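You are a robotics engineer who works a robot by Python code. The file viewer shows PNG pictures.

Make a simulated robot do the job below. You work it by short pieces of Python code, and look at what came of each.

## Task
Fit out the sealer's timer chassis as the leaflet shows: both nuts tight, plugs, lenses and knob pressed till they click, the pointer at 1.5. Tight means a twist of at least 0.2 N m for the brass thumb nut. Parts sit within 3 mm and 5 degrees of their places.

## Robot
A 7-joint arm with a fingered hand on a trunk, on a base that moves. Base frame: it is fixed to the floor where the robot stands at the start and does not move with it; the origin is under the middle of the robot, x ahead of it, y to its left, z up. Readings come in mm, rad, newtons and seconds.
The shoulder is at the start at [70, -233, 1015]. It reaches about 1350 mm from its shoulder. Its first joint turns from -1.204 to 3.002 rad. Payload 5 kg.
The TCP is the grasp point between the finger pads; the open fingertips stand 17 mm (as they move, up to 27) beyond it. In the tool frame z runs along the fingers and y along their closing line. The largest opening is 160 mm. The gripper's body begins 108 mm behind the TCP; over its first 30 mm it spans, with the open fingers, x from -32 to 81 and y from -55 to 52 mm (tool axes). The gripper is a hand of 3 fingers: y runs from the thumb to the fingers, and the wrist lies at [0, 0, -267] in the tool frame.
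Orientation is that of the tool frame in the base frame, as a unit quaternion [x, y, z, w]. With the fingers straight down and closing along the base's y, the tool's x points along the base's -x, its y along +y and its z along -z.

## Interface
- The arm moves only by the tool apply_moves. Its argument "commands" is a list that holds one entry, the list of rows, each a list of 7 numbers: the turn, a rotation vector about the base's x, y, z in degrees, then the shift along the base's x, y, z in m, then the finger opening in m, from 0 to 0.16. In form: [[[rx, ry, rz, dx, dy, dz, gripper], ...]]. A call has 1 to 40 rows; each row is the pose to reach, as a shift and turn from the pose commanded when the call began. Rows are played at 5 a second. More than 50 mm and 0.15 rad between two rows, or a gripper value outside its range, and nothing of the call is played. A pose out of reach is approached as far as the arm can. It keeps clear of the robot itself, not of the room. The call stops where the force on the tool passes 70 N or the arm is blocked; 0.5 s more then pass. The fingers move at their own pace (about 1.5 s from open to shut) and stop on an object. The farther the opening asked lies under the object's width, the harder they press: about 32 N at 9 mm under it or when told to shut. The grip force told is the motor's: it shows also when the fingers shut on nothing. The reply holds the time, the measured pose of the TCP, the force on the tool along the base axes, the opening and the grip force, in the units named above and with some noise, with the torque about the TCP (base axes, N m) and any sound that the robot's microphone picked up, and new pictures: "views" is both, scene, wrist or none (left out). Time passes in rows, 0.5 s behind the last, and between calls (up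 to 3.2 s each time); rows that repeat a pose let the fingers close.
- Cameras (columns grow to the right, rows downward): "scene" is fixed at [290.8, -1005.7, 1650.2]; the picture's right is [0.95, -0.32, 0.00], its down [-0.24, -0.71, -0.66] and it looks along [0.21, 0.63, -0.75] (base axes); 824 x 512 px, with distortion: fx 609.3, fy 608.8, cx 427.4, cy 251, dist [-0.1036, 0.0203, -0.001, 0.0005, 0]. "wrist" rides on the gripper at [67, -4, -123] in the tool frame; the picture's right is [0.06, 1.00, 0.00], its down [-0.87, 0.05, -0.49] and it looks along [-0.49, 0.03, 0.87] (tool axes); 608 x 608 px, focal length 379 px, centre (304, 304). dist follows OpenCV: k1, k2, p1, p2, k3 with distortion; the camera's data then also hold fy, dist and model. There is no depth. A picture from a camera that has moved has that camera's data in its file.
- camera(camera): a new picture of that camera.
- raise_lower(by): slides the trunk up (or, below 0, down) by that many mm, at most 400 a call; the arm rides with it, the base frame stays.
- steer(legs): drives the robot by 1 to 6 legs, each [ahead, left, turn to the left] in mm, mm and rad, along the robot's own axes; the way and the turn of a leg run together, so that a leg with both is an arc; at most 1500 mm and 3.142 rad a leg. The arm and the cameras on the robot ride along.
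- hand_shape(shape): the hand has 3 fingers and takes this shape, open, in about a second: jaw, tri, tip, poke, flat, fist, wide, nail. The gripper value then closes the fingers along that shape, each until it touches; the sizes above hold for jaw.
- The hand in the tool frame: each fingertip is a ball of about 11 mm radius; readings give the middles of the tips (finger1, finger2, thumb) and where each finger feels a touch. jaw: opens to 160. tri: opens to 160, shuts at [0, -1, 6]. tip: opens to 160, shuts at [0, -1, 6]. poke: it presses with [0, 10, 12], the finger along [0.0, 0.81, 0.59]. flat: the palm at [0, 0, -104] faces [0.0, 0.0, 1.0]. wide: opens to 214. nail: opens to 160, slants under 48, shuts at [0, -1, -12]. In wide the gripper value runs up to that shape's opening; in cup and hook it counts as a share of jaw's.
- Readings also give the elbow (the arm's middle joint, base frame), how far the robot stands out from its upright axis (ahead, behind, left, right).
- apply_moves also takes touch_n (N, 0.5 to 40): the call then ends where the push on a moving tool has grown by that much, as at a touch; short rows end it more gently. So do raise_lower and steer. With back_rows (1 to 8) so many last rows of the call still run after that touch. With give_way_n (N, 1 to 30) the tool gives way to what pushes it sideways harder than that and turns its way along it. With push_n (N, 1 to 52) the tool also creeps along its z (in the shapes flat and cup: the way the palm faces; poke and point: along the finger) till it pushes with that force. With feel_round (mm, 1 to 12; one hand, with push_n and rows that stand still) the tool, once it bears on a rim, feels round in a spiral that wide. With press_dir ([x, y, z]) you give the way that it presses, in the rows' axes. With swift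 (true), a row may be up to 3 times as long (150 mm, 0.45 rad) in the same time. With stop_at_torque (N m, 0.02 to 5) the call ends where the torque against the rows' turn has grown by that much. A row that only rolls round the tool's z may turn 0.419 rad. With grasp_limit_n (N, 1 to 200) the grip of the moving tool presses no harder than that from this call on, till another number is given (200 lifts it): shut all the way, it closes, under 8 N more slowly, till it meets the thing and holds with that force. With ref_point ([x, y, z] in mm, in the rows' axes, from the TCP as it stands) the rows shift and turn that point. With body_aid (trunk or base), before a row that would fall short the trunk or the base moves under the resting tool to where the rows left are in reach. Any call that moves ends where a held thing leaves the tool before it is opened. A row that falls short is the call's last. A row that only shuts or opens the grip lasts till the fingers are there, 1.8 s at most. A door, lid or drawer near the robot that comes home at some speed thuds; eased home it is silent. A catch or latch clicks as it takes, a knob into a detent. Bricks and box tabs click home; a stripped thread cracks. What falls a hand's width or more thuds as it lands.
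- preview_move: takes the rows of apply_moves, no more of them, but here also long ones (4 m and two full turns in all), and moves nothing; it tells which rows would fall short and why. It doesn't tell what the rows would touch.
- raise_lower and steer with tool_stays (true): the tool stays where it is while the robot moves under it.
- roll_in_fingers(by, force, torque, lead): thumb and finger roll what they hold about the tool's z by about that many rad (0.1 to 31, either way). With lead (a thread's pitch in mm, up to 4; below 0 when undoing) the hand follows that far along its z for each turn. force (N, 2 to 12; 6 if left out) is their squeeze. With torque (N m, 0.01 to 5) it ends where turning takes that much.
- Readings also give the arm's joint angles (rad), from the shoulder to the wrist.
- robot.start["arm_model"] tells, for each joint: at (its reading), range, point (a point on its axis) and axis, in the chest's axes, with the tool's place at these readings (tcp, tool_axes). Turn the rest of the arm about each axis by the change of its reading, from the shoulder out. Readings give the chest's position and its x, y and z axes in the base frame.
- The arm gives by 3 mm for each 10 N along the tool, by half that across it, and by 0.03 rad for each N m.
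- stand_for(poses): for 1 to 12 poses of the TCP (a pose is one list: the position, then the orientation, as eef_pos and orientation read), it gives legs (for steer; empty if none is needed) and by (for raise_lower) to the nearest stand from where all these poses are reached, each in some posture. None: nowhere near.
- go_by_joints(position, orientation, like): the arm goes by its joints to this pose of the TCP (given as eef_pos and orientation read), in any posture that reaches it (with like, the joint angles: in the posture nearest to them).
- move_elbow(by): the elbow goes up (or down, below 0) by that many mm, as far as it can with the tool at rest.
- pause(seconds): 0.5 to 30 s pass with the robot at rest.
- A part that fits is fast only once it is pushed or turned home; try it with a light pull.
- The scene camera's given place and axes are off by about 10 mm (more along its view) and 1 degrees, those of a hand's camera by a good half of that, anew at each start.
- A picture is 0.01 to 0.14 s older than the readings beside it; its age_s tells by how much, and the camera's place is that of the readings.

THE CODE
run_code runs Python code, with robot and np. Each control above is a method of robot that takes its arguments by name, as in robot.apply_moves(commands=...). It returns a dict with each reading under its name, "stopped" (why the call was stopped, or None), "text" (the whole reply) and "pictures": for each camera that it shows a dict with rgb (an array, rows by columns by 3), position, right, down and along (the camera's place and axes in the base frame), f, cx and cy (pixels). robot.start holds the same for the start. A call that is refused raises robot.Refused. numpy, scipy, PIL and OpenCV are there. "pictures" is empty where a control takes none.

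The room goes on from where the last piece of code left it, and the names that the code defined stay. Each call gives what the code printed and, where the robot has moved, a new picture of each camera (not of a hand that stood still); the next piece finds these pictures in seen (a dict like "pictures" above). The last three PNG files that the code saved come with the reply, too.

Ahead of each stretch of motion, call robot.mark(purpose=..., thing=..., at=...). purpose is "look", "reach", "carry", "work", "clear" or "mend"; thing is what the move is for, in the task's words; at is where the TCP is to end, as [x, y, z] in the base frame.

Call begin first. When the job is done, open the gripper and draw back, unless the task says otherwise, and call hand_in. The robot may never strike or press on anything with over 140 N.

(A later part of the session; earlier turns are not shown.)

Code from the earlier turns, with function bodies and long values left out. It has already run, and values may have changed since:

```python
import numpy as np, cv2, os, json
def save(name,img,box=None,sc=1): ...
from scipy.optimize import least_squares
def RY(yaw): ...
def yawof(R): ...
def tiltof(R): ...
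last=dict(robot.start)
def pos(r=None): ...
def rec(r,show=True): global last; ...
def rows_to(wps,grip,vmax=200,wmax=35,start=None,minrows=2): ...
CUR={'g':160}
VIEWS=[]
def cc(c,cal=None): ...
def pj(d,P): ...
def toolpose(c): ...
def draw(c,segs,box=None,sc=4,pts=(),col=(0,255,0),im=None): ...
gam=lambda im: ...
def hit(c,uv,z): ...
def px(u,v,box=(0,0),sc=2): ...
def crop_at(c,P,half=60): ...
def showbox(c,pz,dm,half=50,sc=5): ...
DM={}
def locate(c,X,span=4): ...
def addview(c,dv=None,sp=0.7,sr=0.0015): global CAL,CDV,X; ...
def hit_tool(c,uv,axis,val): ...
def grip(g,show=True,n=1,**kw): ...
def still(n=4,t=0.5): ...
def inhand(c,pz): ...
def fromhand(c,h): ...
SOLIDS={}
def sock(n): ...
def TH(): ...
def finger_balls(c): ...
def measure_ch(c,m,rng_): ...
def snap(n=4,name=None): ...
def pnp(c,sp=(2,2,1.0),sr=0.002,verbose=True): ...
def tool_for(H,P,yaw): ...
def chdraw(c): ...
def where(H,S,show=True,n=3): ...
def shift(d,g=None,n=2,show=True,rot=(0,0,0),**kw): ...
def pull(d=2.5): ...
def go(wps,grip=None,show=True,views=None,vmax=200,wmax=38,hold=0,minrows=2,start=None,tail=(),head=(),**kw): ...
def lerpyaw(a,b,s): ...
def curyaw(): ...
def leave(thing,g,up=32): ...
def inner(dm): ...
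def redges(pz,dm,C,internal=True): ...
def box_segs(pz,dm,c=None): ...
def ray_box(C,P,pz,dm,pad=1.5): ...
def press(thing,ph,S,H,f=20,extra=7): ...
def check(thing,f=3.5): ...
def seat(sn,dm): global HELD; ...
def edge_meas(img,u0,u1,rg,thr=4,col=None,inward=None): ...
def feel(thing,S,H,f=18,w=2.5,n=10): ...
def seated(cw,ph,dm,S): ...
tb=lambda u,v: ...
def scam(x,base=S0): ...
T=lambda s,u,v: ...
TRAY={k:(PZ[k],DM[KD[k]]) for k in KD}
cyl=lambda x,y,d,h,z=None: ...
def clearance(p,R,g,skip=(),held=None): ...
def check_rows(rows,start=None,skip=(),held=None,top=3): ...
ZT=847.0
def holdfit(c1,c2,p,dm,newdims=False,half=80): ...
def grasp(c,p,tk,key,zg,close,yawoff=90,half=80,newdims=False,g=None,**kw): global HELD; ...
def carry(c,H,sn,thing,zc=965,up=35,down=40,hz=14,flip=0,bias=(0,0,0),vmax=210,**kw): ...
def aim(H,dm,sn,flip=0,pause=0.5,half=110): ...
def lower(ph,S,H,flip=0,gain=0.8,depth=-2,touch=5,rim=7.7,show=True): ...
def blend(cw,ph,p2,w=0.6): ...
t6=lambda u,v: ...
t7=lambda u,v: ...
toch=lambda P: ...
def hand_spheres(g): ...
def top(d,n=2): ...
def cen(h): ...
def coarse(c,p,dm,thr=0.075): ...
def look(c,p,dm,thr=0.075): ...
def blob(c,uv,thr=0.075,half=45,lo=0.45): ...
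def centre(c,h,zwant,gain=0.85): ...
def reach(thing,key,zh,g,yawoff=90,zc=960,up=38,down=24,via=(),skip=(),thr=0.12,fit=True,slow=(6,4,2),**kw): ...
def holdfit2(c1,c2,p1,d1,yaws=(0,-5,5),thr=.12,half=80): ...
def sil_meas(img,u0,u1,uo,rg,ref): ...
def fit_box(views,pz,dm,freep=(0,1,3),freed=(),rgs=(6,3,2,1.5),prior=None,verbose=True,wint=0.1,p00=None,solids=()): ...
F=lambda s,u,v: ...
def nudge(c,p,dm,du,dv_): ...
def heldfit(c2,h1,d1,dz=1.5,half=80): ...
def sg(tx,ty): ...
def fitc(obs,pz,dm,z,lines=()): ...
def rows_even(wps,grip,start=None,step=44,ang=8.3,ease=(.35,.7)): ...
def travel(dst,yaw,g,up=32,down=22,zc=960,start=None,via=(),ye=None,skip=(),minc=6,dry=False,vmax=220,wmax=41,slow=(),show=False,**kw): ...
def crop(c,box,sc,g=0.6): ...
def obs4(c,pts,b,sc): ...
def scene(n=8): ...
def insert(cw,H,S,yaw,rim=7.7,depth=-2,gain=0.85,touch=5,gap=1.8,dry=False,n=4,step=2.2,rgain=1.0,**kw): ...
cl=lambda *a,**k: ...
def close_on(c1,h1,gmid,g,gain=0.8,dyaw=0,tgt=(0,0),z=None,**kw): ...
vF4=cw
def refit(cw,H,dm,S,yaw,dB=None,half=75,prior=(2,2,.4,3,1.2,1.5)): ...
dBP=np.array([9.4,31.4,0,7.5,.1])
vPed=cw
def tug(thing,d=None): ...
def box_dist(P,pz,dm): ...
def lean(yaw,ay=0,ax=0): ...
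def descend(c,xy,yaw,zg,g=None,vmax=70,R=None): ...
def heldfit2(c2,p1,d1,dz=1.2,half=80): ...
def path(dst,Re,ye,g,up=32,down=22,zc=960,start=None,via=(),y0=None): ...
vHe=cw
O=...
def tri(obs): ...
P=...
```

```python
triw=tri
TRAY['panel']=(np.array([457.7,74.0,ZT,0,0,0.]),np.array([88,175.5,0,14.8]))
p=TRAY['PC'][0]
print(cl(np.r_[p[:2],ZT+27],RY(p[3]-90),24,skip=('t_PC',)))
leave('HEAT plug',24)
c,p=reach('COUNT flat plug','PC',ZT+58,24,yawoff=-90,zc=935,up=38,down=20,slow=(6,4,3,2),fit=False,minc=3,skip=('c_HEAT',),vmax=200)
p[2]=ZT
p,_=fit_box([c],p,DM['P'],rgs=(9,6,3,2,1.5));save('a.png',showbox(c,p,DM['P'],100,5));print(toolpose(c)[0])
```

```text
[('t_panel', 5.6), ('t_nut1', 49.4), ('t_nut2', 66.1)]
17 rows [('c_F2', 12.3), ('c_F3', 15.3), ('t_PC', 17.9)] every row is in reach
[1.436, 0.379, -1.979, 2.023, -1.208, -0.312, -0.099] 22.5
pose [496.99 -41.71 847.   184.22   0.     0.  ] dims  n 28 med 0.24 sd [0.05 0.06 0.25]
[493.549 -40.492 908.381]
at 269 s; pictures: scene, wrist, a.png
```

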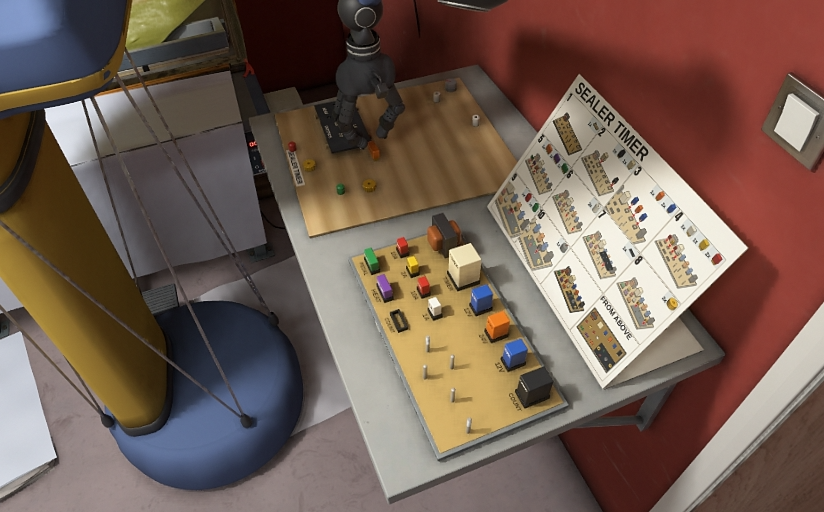

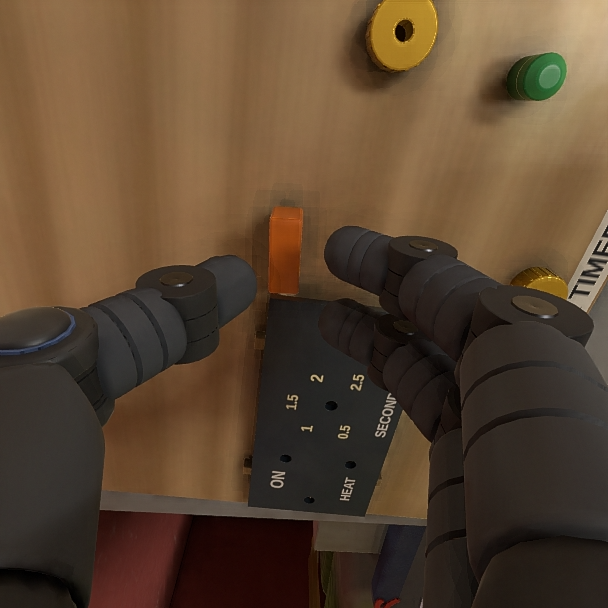

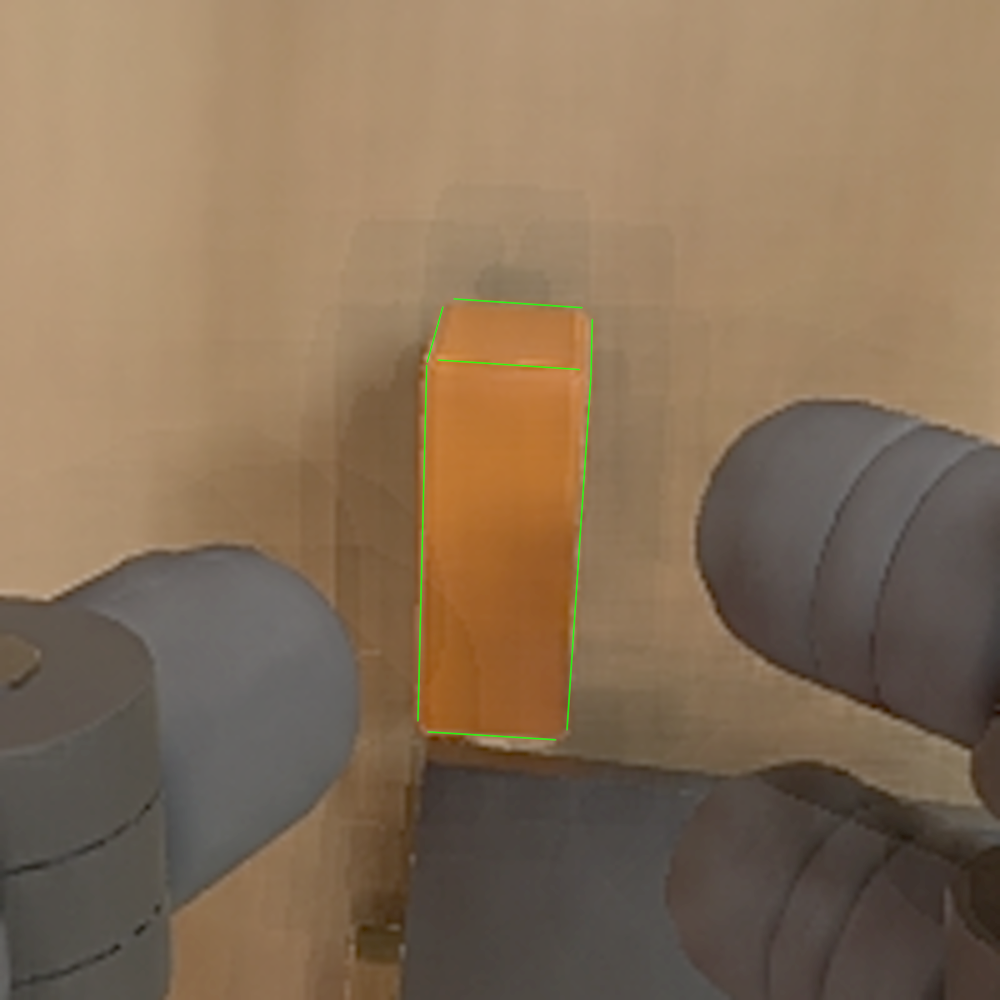

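```python
cPC=c
c1=descend(c,p[:2]+[0,-0.7],p[3]-90,ZT+27)
p1,d1,h1=holdfit(c1,None,p,DM['P']);print(h1[0],h1[1].as_euler('xyz',degrees=True),last['fingertips'])
assert np.abs(h1[0][:2]).max()<3
if np.abs(h1[0][:2]).max()<1.0 and abs(h1[0][2]-26.7)<1.2: r=grip(3,n=2,show=False);c2=snap(8)
else: c2=close_on(c1,h1,19,3,tgt=(0.3,0.2),z=26.8)
H=heldfit2(c2,p1,d1);print(last['grip_force'],last.get('touch'))
S=sock('PC');tp,tR=tool_for(H,S,TH()+180);print(yawof(tR),tiltof(tR),cl(tp,tR,9),cl(tp,tR,24))
```

```text
pose [496.71 -41.7  847.   186.76   0.     0.  ] dims [14.   36.    7.5  27.46  1.   -0.09] n 28 med 0.23 sd [0.04 0.06 0.19 0.03]
[-1.907 -0.124 26.543] [-179.911   -0.182   87.613] [[14.9, 23.1, 5.9], [-15.7, 23.6, 7.2], [0.3, -24.4, 4.9]]
close: 11.8 32.3 [-0.8, 0.1, -0.4] [[14.8, 16.4, 5.9], [-15.6, 15.9, 6.5], [0.5, -14.8, 3.3]] [[14.5, 7.8, 5.1], [-15.0, 6.8, 5.4], [0.9, -6.0, 3.8]] None
pose [498.45 -41.81 848.7  183.84   0.65   1.42] dims  n 24 med 0.11 sd [0.25 0.31 0.24 0.23 1.11 0.58]
in hand [ 0.433  0.032 25.78 ] [-179.228   -1.499   90.392]
32.3 [[14.5, 7.8, 5.1], [-15.0, 6.8, 5.4], [0.9, -6.0, 3.8]]
94.51584739351107 [-1.55   0.662] [('c_F4', 13.8), ('c_HEAT', 21.1), ('c_F3', 27.3)] [('c_F4', 8.9), ('c_HEAT', 23.8), ('c_F3', 24.3)]
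at 272 s; pictures: scene, wrist, b.png
```

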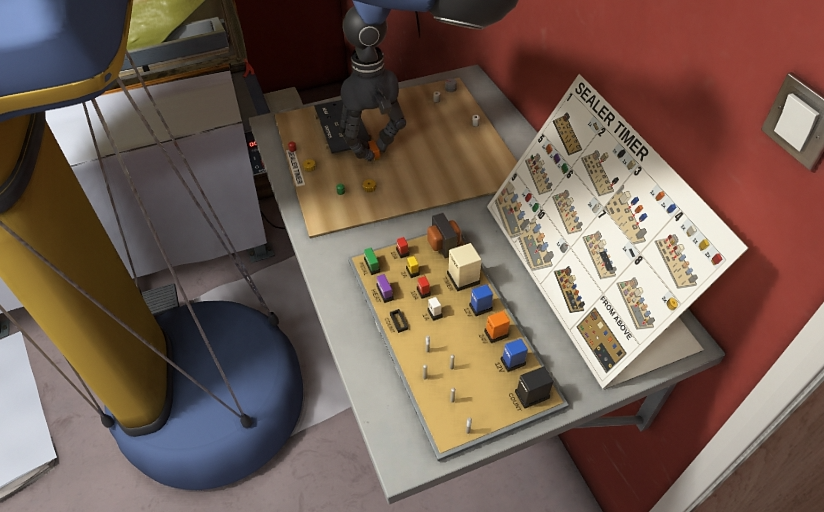

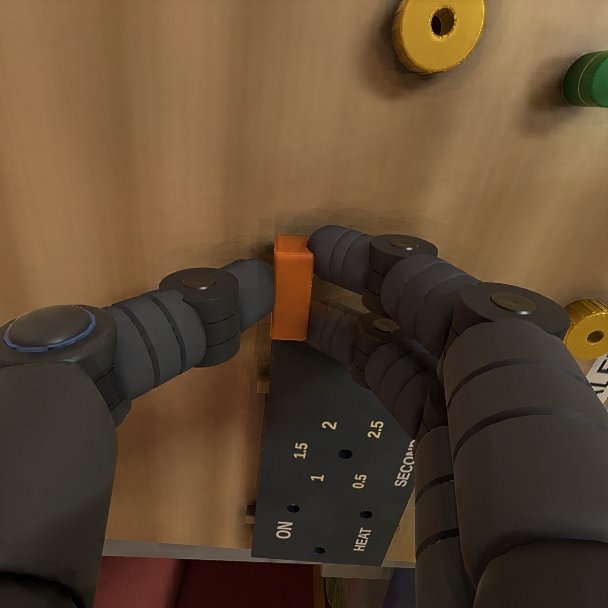

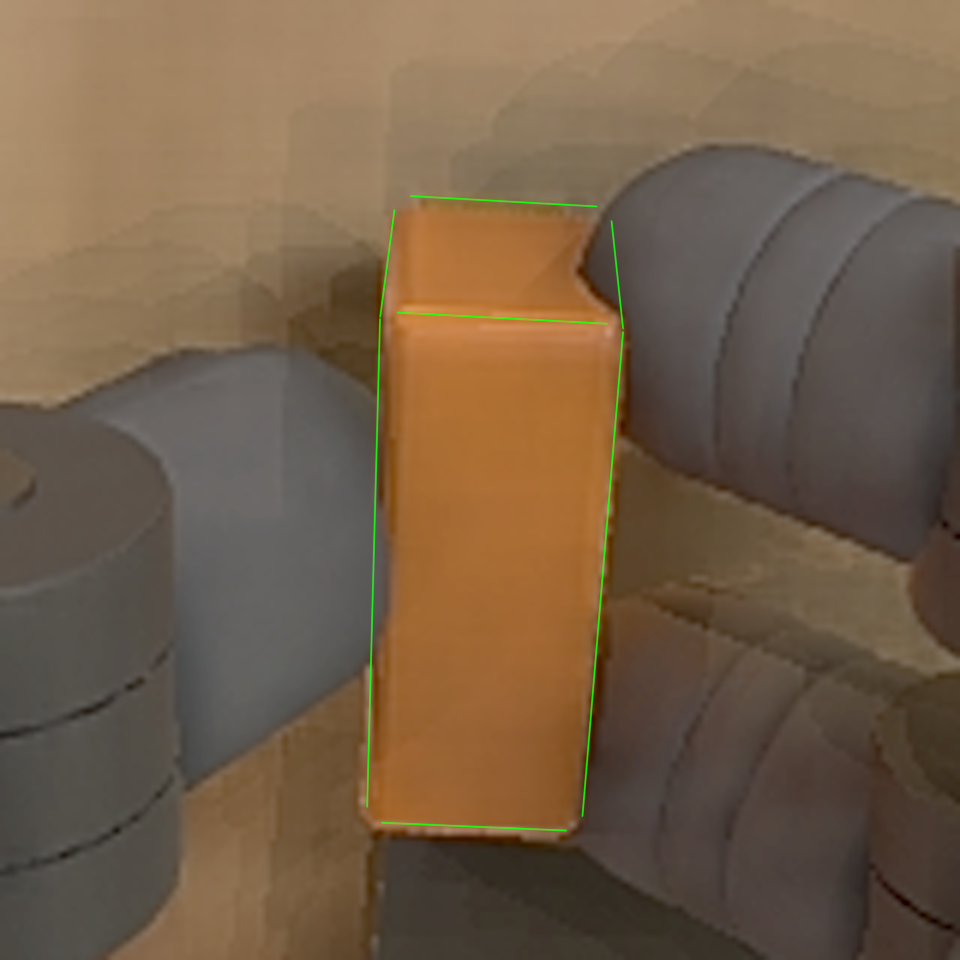

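```python
HELD=(H,d1[:4]);TRAY.pop('PC');dP=d1
r=carry(c2,H,'PC','COUNT flat plug',zc=942,up=32,down=40,hz=15,flip=180,slow=(7,5,3,2),minc=4,vmax=200)
c=still(6);cw,dv=pnp(c);ph,p6=refit(cw,H,dP,S,TH()+180,dBP)
bx=(250,220,335,355)
save('a.png',np.hstack([gam(draw(c2,box_segs(fromhand(c2,H),dP,c2),bx,7)),gam(draw(cw,box_segs(p6,dP,cw)+box_segs(p6,dBP,cw),bx,7))]))
```

```text
19 rows [('t_panel', 8.1), ('c_HEAT', 21.4), ('c_F4', 25.8)] every row is in reach
pnp n 9 dv [ 0.042 -0.013 -0.044 -1.492  0.083  0.886] sd [0.122 0.165 0.271] med px 0.08
by grip [-1.45 -1.72 13.02] -0.08 [0.34 0.16] | by picture [-1.21 -1.25 12.47] -0.69 [0.52 0.26] 31.8 [1.515, 1.196, -2.14, 2.103, -1.044, -0.304, -0.874]
at 277 s; pictures: scene, wrist, a.png
```

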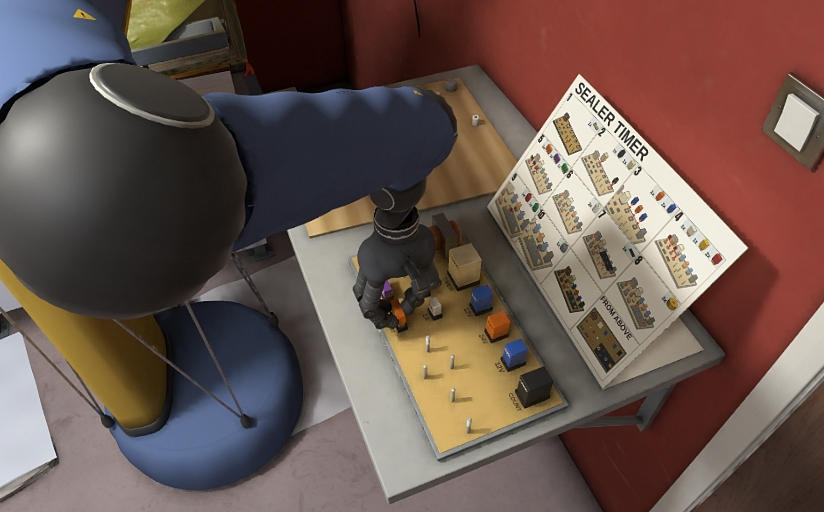

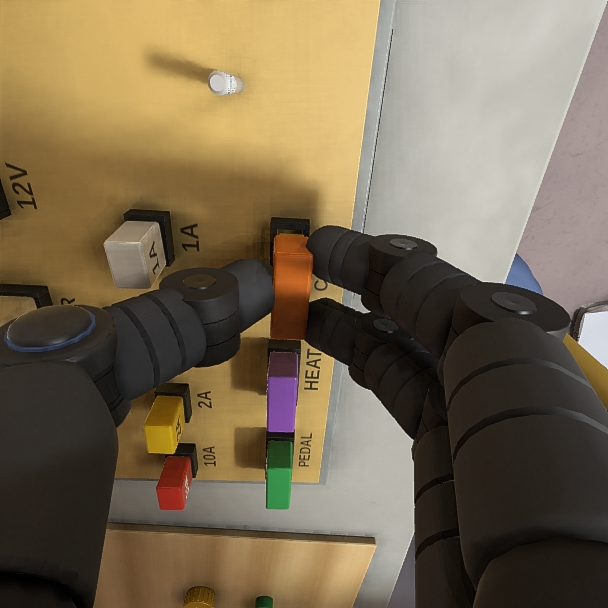

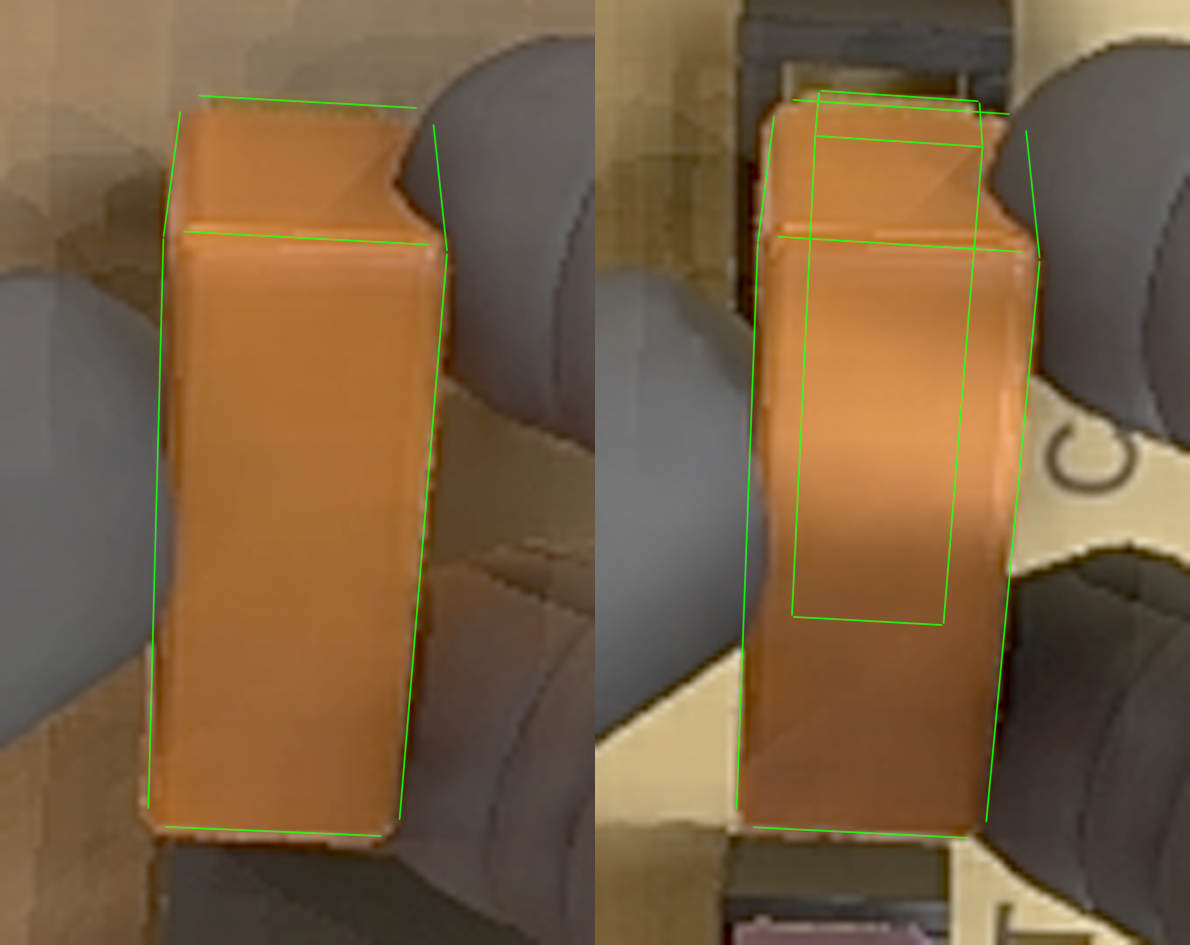

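```python
segs=chdraw(cw)
for k in('HEAT','PEDAL','F4','F2','F1'): segs+=box_segs(*SOLIDS[k],cw)
q_=np.r_[S,TH(),0,0];segs+=box_segs(q_,np.array([16,38,0,7.7]),cw)
save('a.png',gam(draw(cw,segs,(90,190,350,520),4)))
```

```text
at 277 s; pictures: a.png
```

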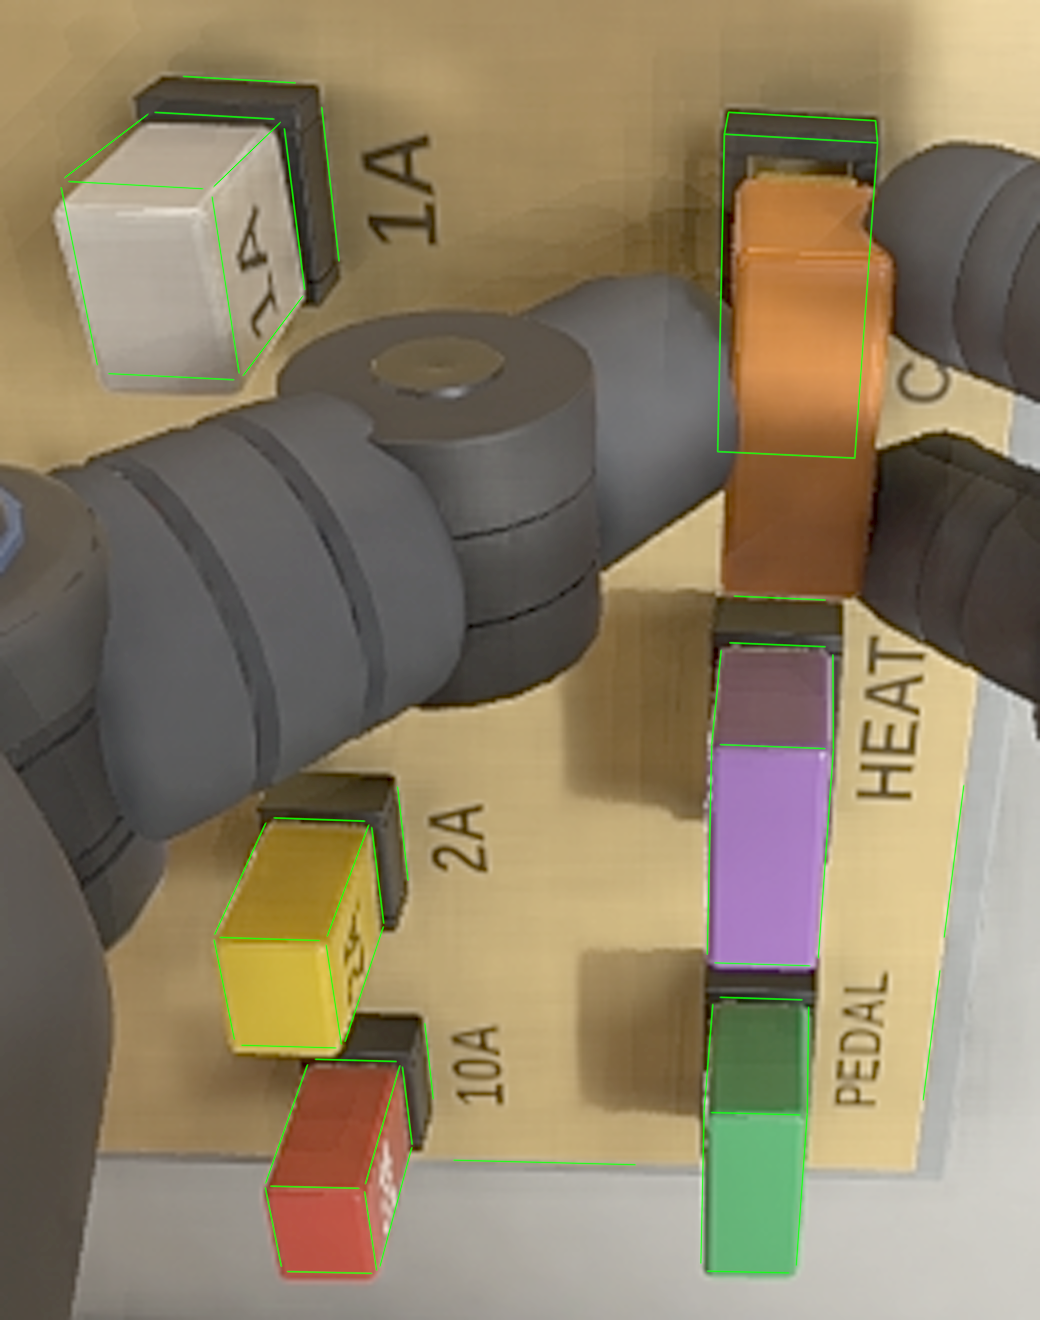

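```python
vPC=cw
H=inhand(cw,(ph+p6)/2)
cw,ph=insert(cw,H,S,TH()+180,rgain=0.0,gain=0.9,n=3)
if ph[2]-S[2]<6.9 and np.abs(ph[:2]-S[:2]).max()<1.3 and 'heard' not in last:
    r,cw,ph=press('COUNT flat plug',ph,S,H,f=19,extra=7.5)
save('a.png',gam(draw(cw,box_segs(np.r_[S,TH(),0,0],dP,cw),(225,205,365,355),6)))
for k,vs in (('F4',[vHe,vPC]),('F3',[vHe,vF4]),('F2',[vPed,vPC]),('F1',[vHe,vPC])):
    p_,_=fit_box(vs,SOLIDS[k][0],DM['F'],freep=(0,1,2,3,4,5),rgs=(4,2,1.5),prior=[2,2,2,3,4,4],verbose=False);print(k,(p_-SOLIDS[k][0]).round(1))
```

```text
turn [0. 0. 0.] shift [ 1.3  1.2 -3.2] [('c_F4', 15.2), ('c_HEAT', 20.9), ('c_F3', 28.4)]
insert: [-2.4, 0.0, -1.4] [-0.02, 0.03, 0.0] None stopped in row 7:  11.6
pnp n 8 dv [ 0.028 -0.009  0.065  0.173 -0.524 -0.246] sd [0.125 0.181 0.357] med px 0.09
   off [-0.372 -0.483  5.686] yaw -180.38 tilt [0.399 0.077] | cam [ 423.112 -459.381  884.704] rd [ 424.7 -459.7  884.9]
press: [-2.4, 0.3, 3.1] snap stopped in row 5: the force on the tool changed by as much as was asked; the commanded pose now lies on the row's line, as far along as the tool got 11.9
pnp n 8 dv [ 0.012 -0.01   0.031  0.256 -1.446 -0.881] sd [0.119 0.185 0.354] med px 0.1
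   off [ 0.043 -0.355 -0.19 ] yaw -180.35 tilt [0.461 0.   ] | cam [ 423.477 -458.301  879.462] rd [ 425.1 -459.1  878.9]
F4 [-0.1 -0.1  1.   1.3 -3.9  0.6]
F3 [-0.3  0.5  0.5  0.5  0.6  1.2]
F2 [-0.8 -0.5  1.5 -1.   1.6  0.7]
F1 [-0.7  0.1  0.6 -1.  -1.2  1.7]
at 280 s; pictures: scene, wrist, a.png
```

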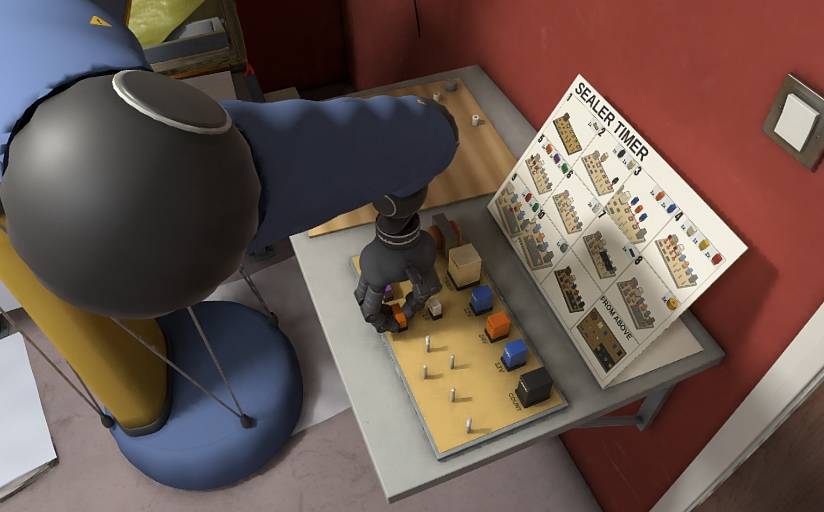

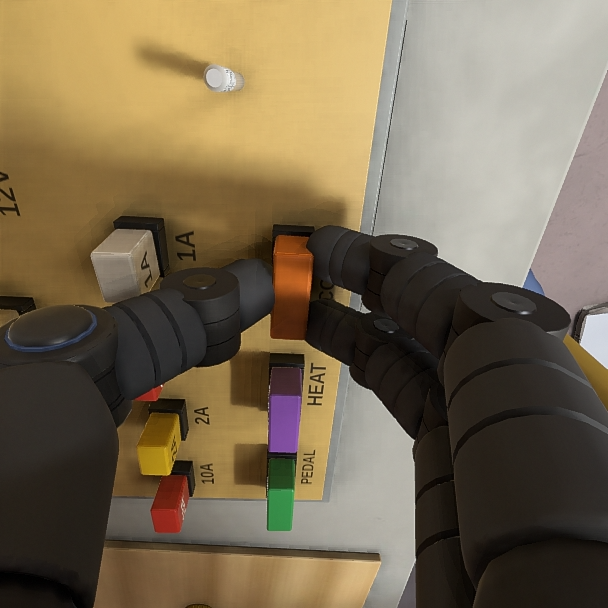

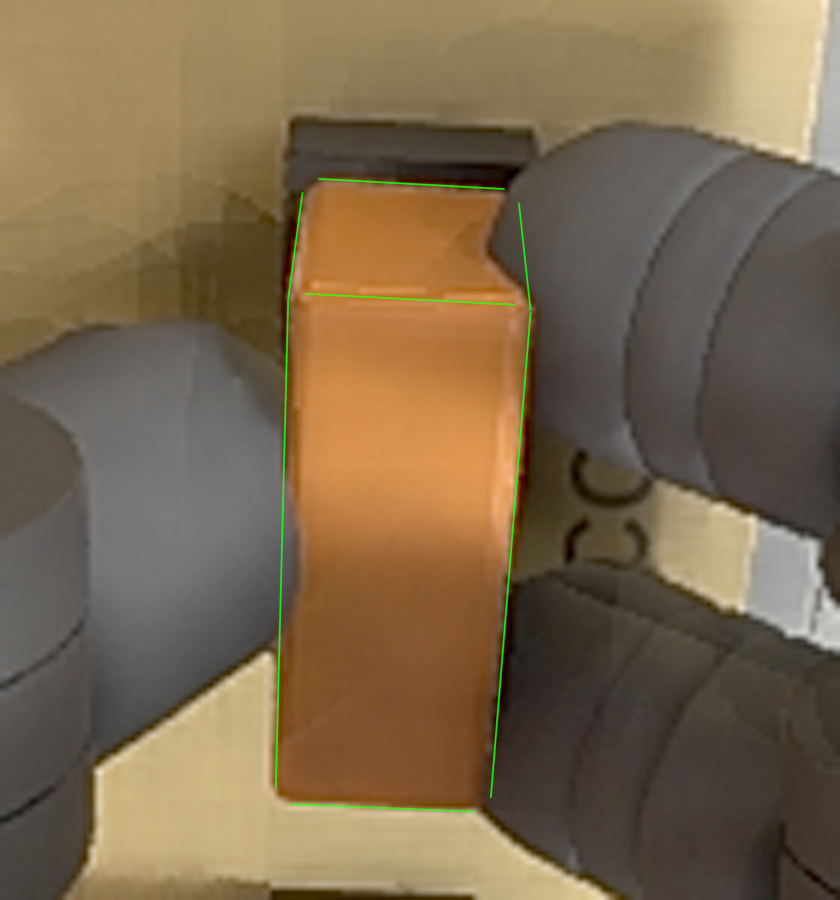

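```python
tug('COUNT flat plug');seat('PC',DM['P'])
vPC2=cw
vs=[vPed,vHe,vPC,vPC2]
p0=SOLIDS['F4'][0]
p_,_=fit_box(vs[1:],p0,DM['F'],freep=(0,1,2,3,4,5),rgs=(4,2,1.5),prior=[2,2,2,3,4,4]);print((p_-p0).round(1))
save('a.png',np.hstack([showbox(v,p0,DM['F'],55,5) for v in vs[1:]]))
save('b.png',np.hstack([showbox(v,p_,DM['F'],55,5) for v in vs[1:]]))
```

```text
pull: force [-3.58, 0.5, -3.22] [-3.8, 0.7, -3.0] dz 0.4 None None
pose [ 483.46 -463.36  853.88    5.36   -4.05    0.85] dims  n 93 med 0.17 sd [0.05 0.06 0.08 0.2  0.17 0.16]
[-0.2 -0.1  1.2  1.2 -4.   0.8]
at 281 s; pictures: scene, wrist, a.png, b.png
```

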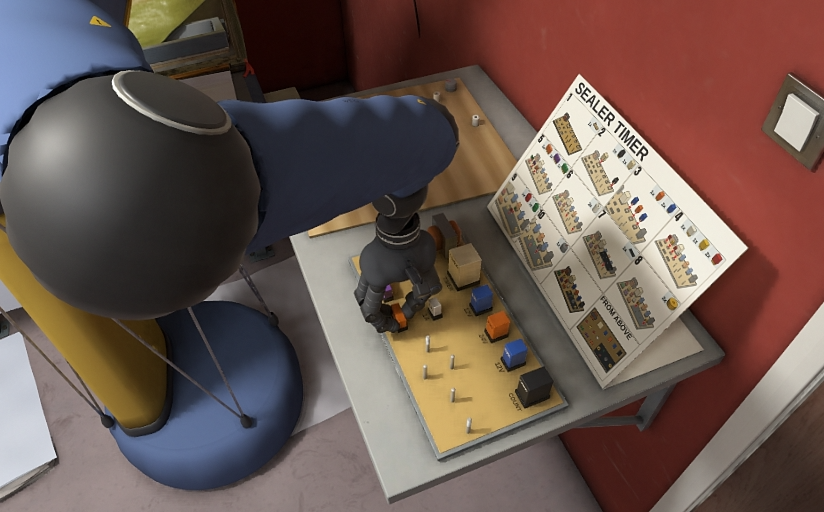

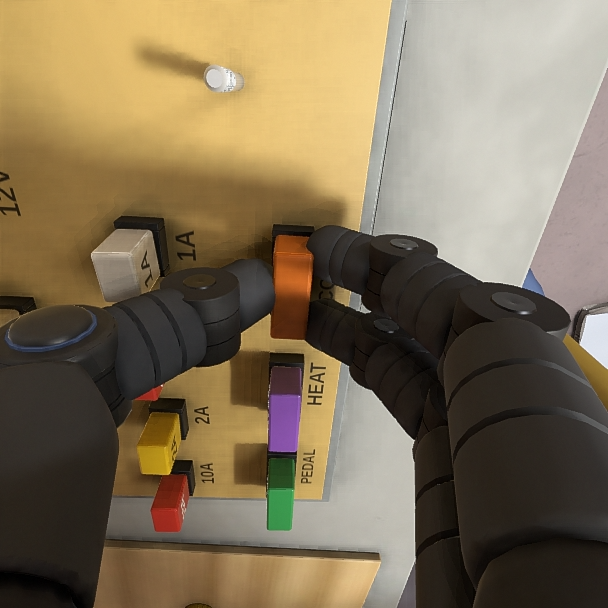

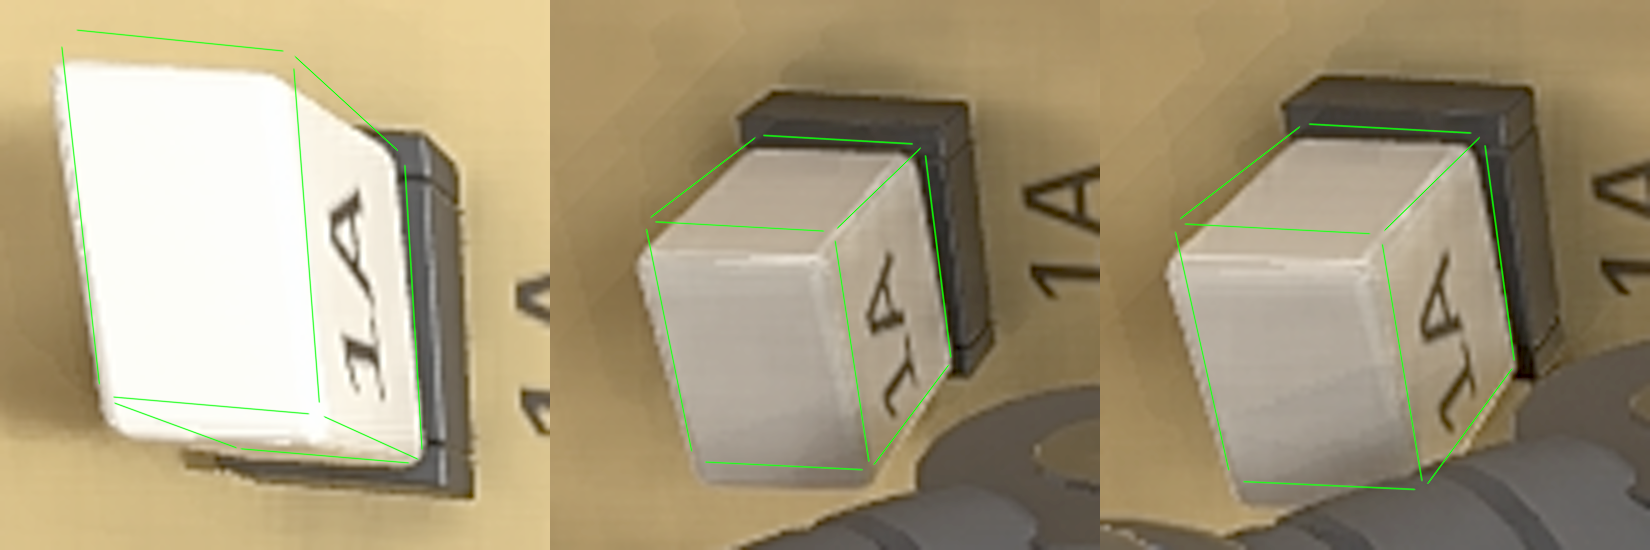

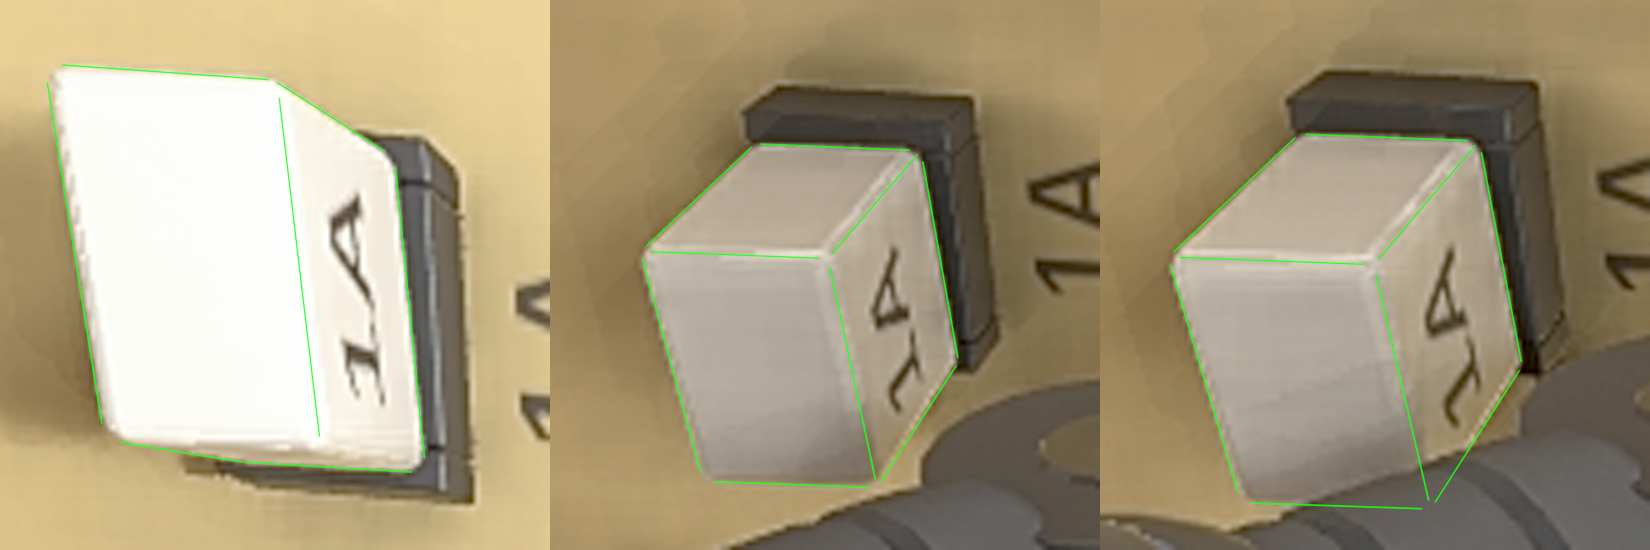

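```python
idx=[i for i,v in enumerate(VIEWS) if abs(v['tp'][1]+463)<5 and abs(v['tp'][0]-480)<6];print(idx,[VIEWS[i]['tp'] for i in idx])
vS,_=pnp(VIEWS[idx[-1]])
for init in (p0,p_):
    pf,_=fit_box([vS],init,DM['F'],freep=(0,1,2,3,4,5),rgs=(3,2,1.5),prior=[.5,.5,.3,3,4,4],p00=p0+[0,0,.8,0,0,0]);print((pf-p0).round(1))
save('a.png',np.hstack([gam(draw(vS,box_segs(pp_,DM['F'],vS),(255,230,345,335),9)) for pp_ in (p0,p_)]))
```

```text
[68, 69, 70] [array([ 480.6, -465.6,  895.6]), array([ 480.8, -462.3,  884.5]), array([ 478.5, -462.7,  876.8])]
pnp n 13 dv [ 0.083 -0.047  0.051 -0.846  0.056 -1.465] sd [0.109 0.059 0.133] med px 0.06
pose [ 483.88 -462.92  853.55    5.14   -1.68   -0.7 ] dims  n 16 med 0.04 sd [0.12 0.19 0.29 0.39 0.8  0.32]
[ 0.2  0.3  0.8  1.  -1.7 -0.7]
pose [ 483.9  -463.06  853.52    5.18   -2.32   -0.74] dims  n 13 med 0.01 sd [0.12 0.4  0.29 0.41 1.9  0.32]
[ 0.2  0.2  0.8  1.1 -2.3 -0.7]
at 281 s; pictures: a.png
```

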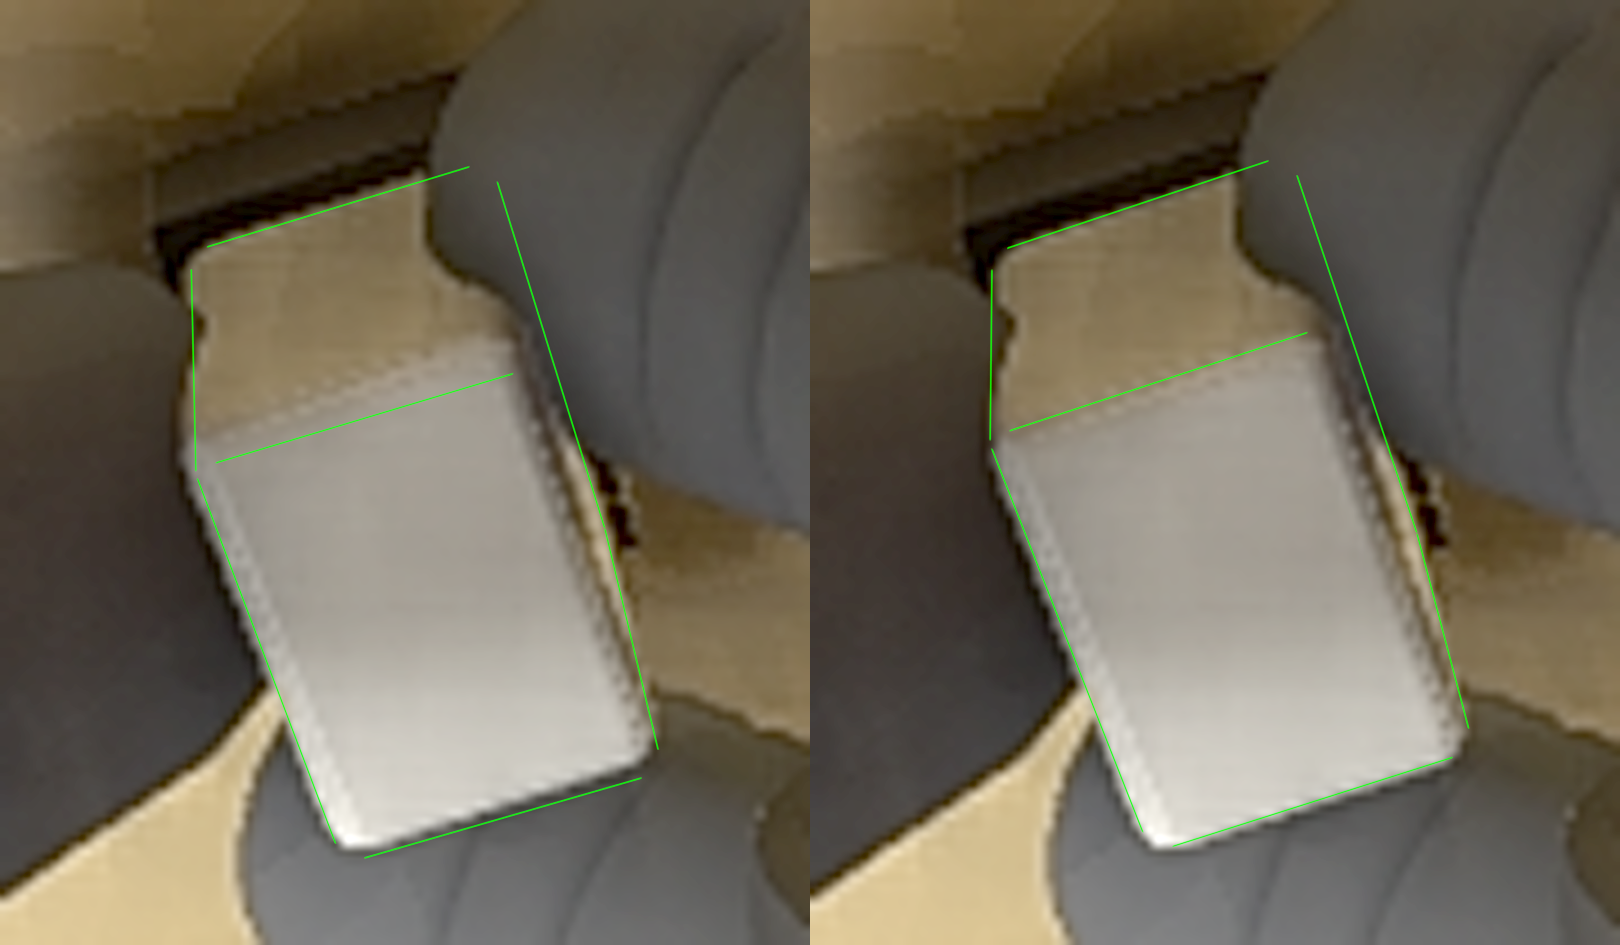

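```python
leave('COUNT flat plug',22)
S4=sock('F4');R=RY(TH()+90);g=22
tgt=S4+[0.3,-3.0,0]-R.apply([0,-(g/2+11.6),0])
c=snap();cw,dv=pnp(c);st=toolpose(cw)
robot.mark(purpose='mend',thing='1A fuse: press it straight',at=[float(v) for v in tgt+[0,0,49]])
wps=[(st[0]+[0,0,20],R),(st[0]+[4,-1,31],R),(tgt+[-8,0,61],R),(tgt+[0,0,56],R)]
rows=rows_to(wps,g,80,start=st);rows+=[rows[-1]];print(len(rows),check_rows(rows,st,skip=('c_PC',)),check_rows(rows[3:],st), cl(tgt+[0,0,47],R,g))
r=robot.apply_moves(commands=[rows]);rec(r)
c=snap();cw,dv=pnp(c);tp,tR=toolpose(cw);print('thumb',tp+tR.apply([0,-(g/2+11.6),4.3])-S4)
```

```text
pnp n 9 dv [ 0.031 -0.003  0.097  0.15   0.32  -0.343] sd [0.117 0.147 0.34 ] med px 0.08
8 [('c_F4', 10.6), ('c_HEAT', 24.0), ('c_F3', 26.5)] [('c_PC', 2.3), ('c_F4', 10.6), ('c_HEAT', 25.3)] [('c_F4', 1.6), ('c_PC', 5.1), ('c_F3', 31.3)]
clock: 285.3 | eef_pos: [463.0, -465.3, 910.1] | contact_force: [0.2, -0.5, 0.0] | torque: [0.02, -0.02, 0.01] | grip_width: 22.1 | grip_force: 0.1 | shape: tip | fingertips: [[14.6, 21.2, 5.9], [-15.3, 21.5, 7.6], [-0.2, -23.2, 5.2]] | joint angles: [1.524, 1.178, -2.08, 2.063, -1.084, -0.271, -0.881] | joints allow a turn about the tool's z of: [3.84, -2.094] | stops so far: 1 | yaw 94.30 tilt [-0.246  0.072]
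pnp n 11 dv [ 0.    -0.027 -0.013 -0.024 -0.022  0.234] sd [0.167 0.142 0.167] med px 0.05
thumb [ 0.874 -0.625 53.528]
at 285 s; pictures: scene, wrist
```

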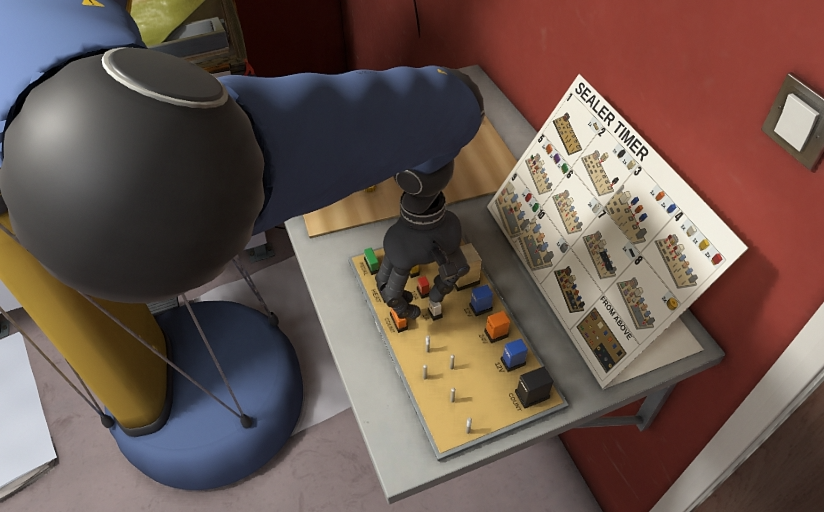

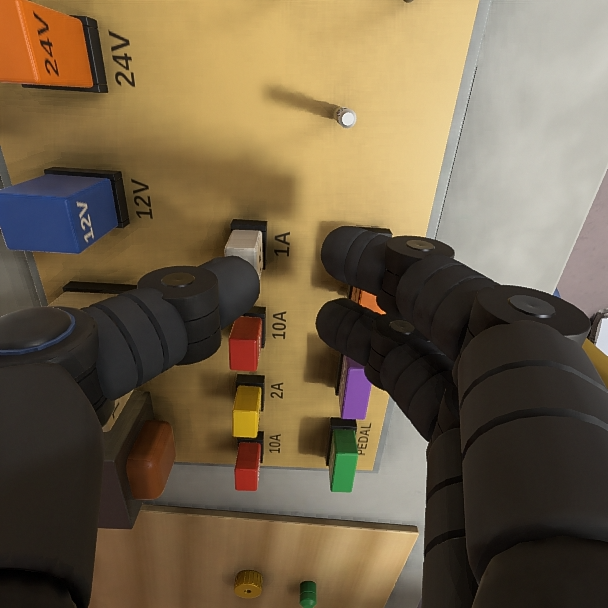

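```python
vT0=cw
robot.mark(purpose='work',thing='press the 1A fuse straight',at=[float(v) for v in pos()+[0,-4,-10]])
g=CUR['g']/1000
zs=[-2.5,-5,-7.2,-9.4,-11.6,-13.8,-16,-18]
ys=[-1,-2,-2.6,-3.4,-4.4,-5.4,-6,-6]
r=robot.apply_moves(commands=[[[0,0,0,-0.0005,y/1000,z/1000,g] for y,z in zip(ys,zs)]],touch_n=15);rec(r)
c=snap(6);cw,dv=pnp(c);tp,tR=toolpose(cw);print('thumb',tp+tR.apply([0,-22.6,4.3])-S4)
save('a.png',np.vstack([np.hstack([gam(draw(v,box_segs(pp_,DM['F'],v),crop_at(v,S4+[0,0,15],40),9)) for pp_ in (p0,p_)]) for v in (vT0,cw)]))
```

```text
clock: 287.4 | eef_pos: [463.6, -473.9, 901.5] | contact_force: [-0.7, 0.4, 4.2] | torque: [0.03, -0.05, 0.05] | grip_width: 20.5 | grip_force: 0.1 | shape: tip | fingertips: [[14.6, 21.2, 5.9], [-15.3, 21.5, 7.6], [-0.2, -23.2, 5.2]] | touch: [-, -, [-4.9, -26.0, 18.7]] | joint angles: [1.524, 1.192, -2.1, 2.053, -1.047, -0.279, -0.915] | joints allow a turn about the tool's z of: [3.84, -2.094] | stops so far: 1 | stopped in row 8: the force on the tool changed by as much as was asked; the commanded pose now lies on the row's line, as far along as the tool got | yaw 94.30 tilt [0.63 0.51]
pnp n 13 dv [ 0.016 -0.034  0.108  0.242 -0.367 -0.37 ] sd [0.152 0.136 0.136] med px 0.11
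thumb [ 1.608 -8.726 45.849]
at 287 s; pictures: scene, wrist, a.png
```

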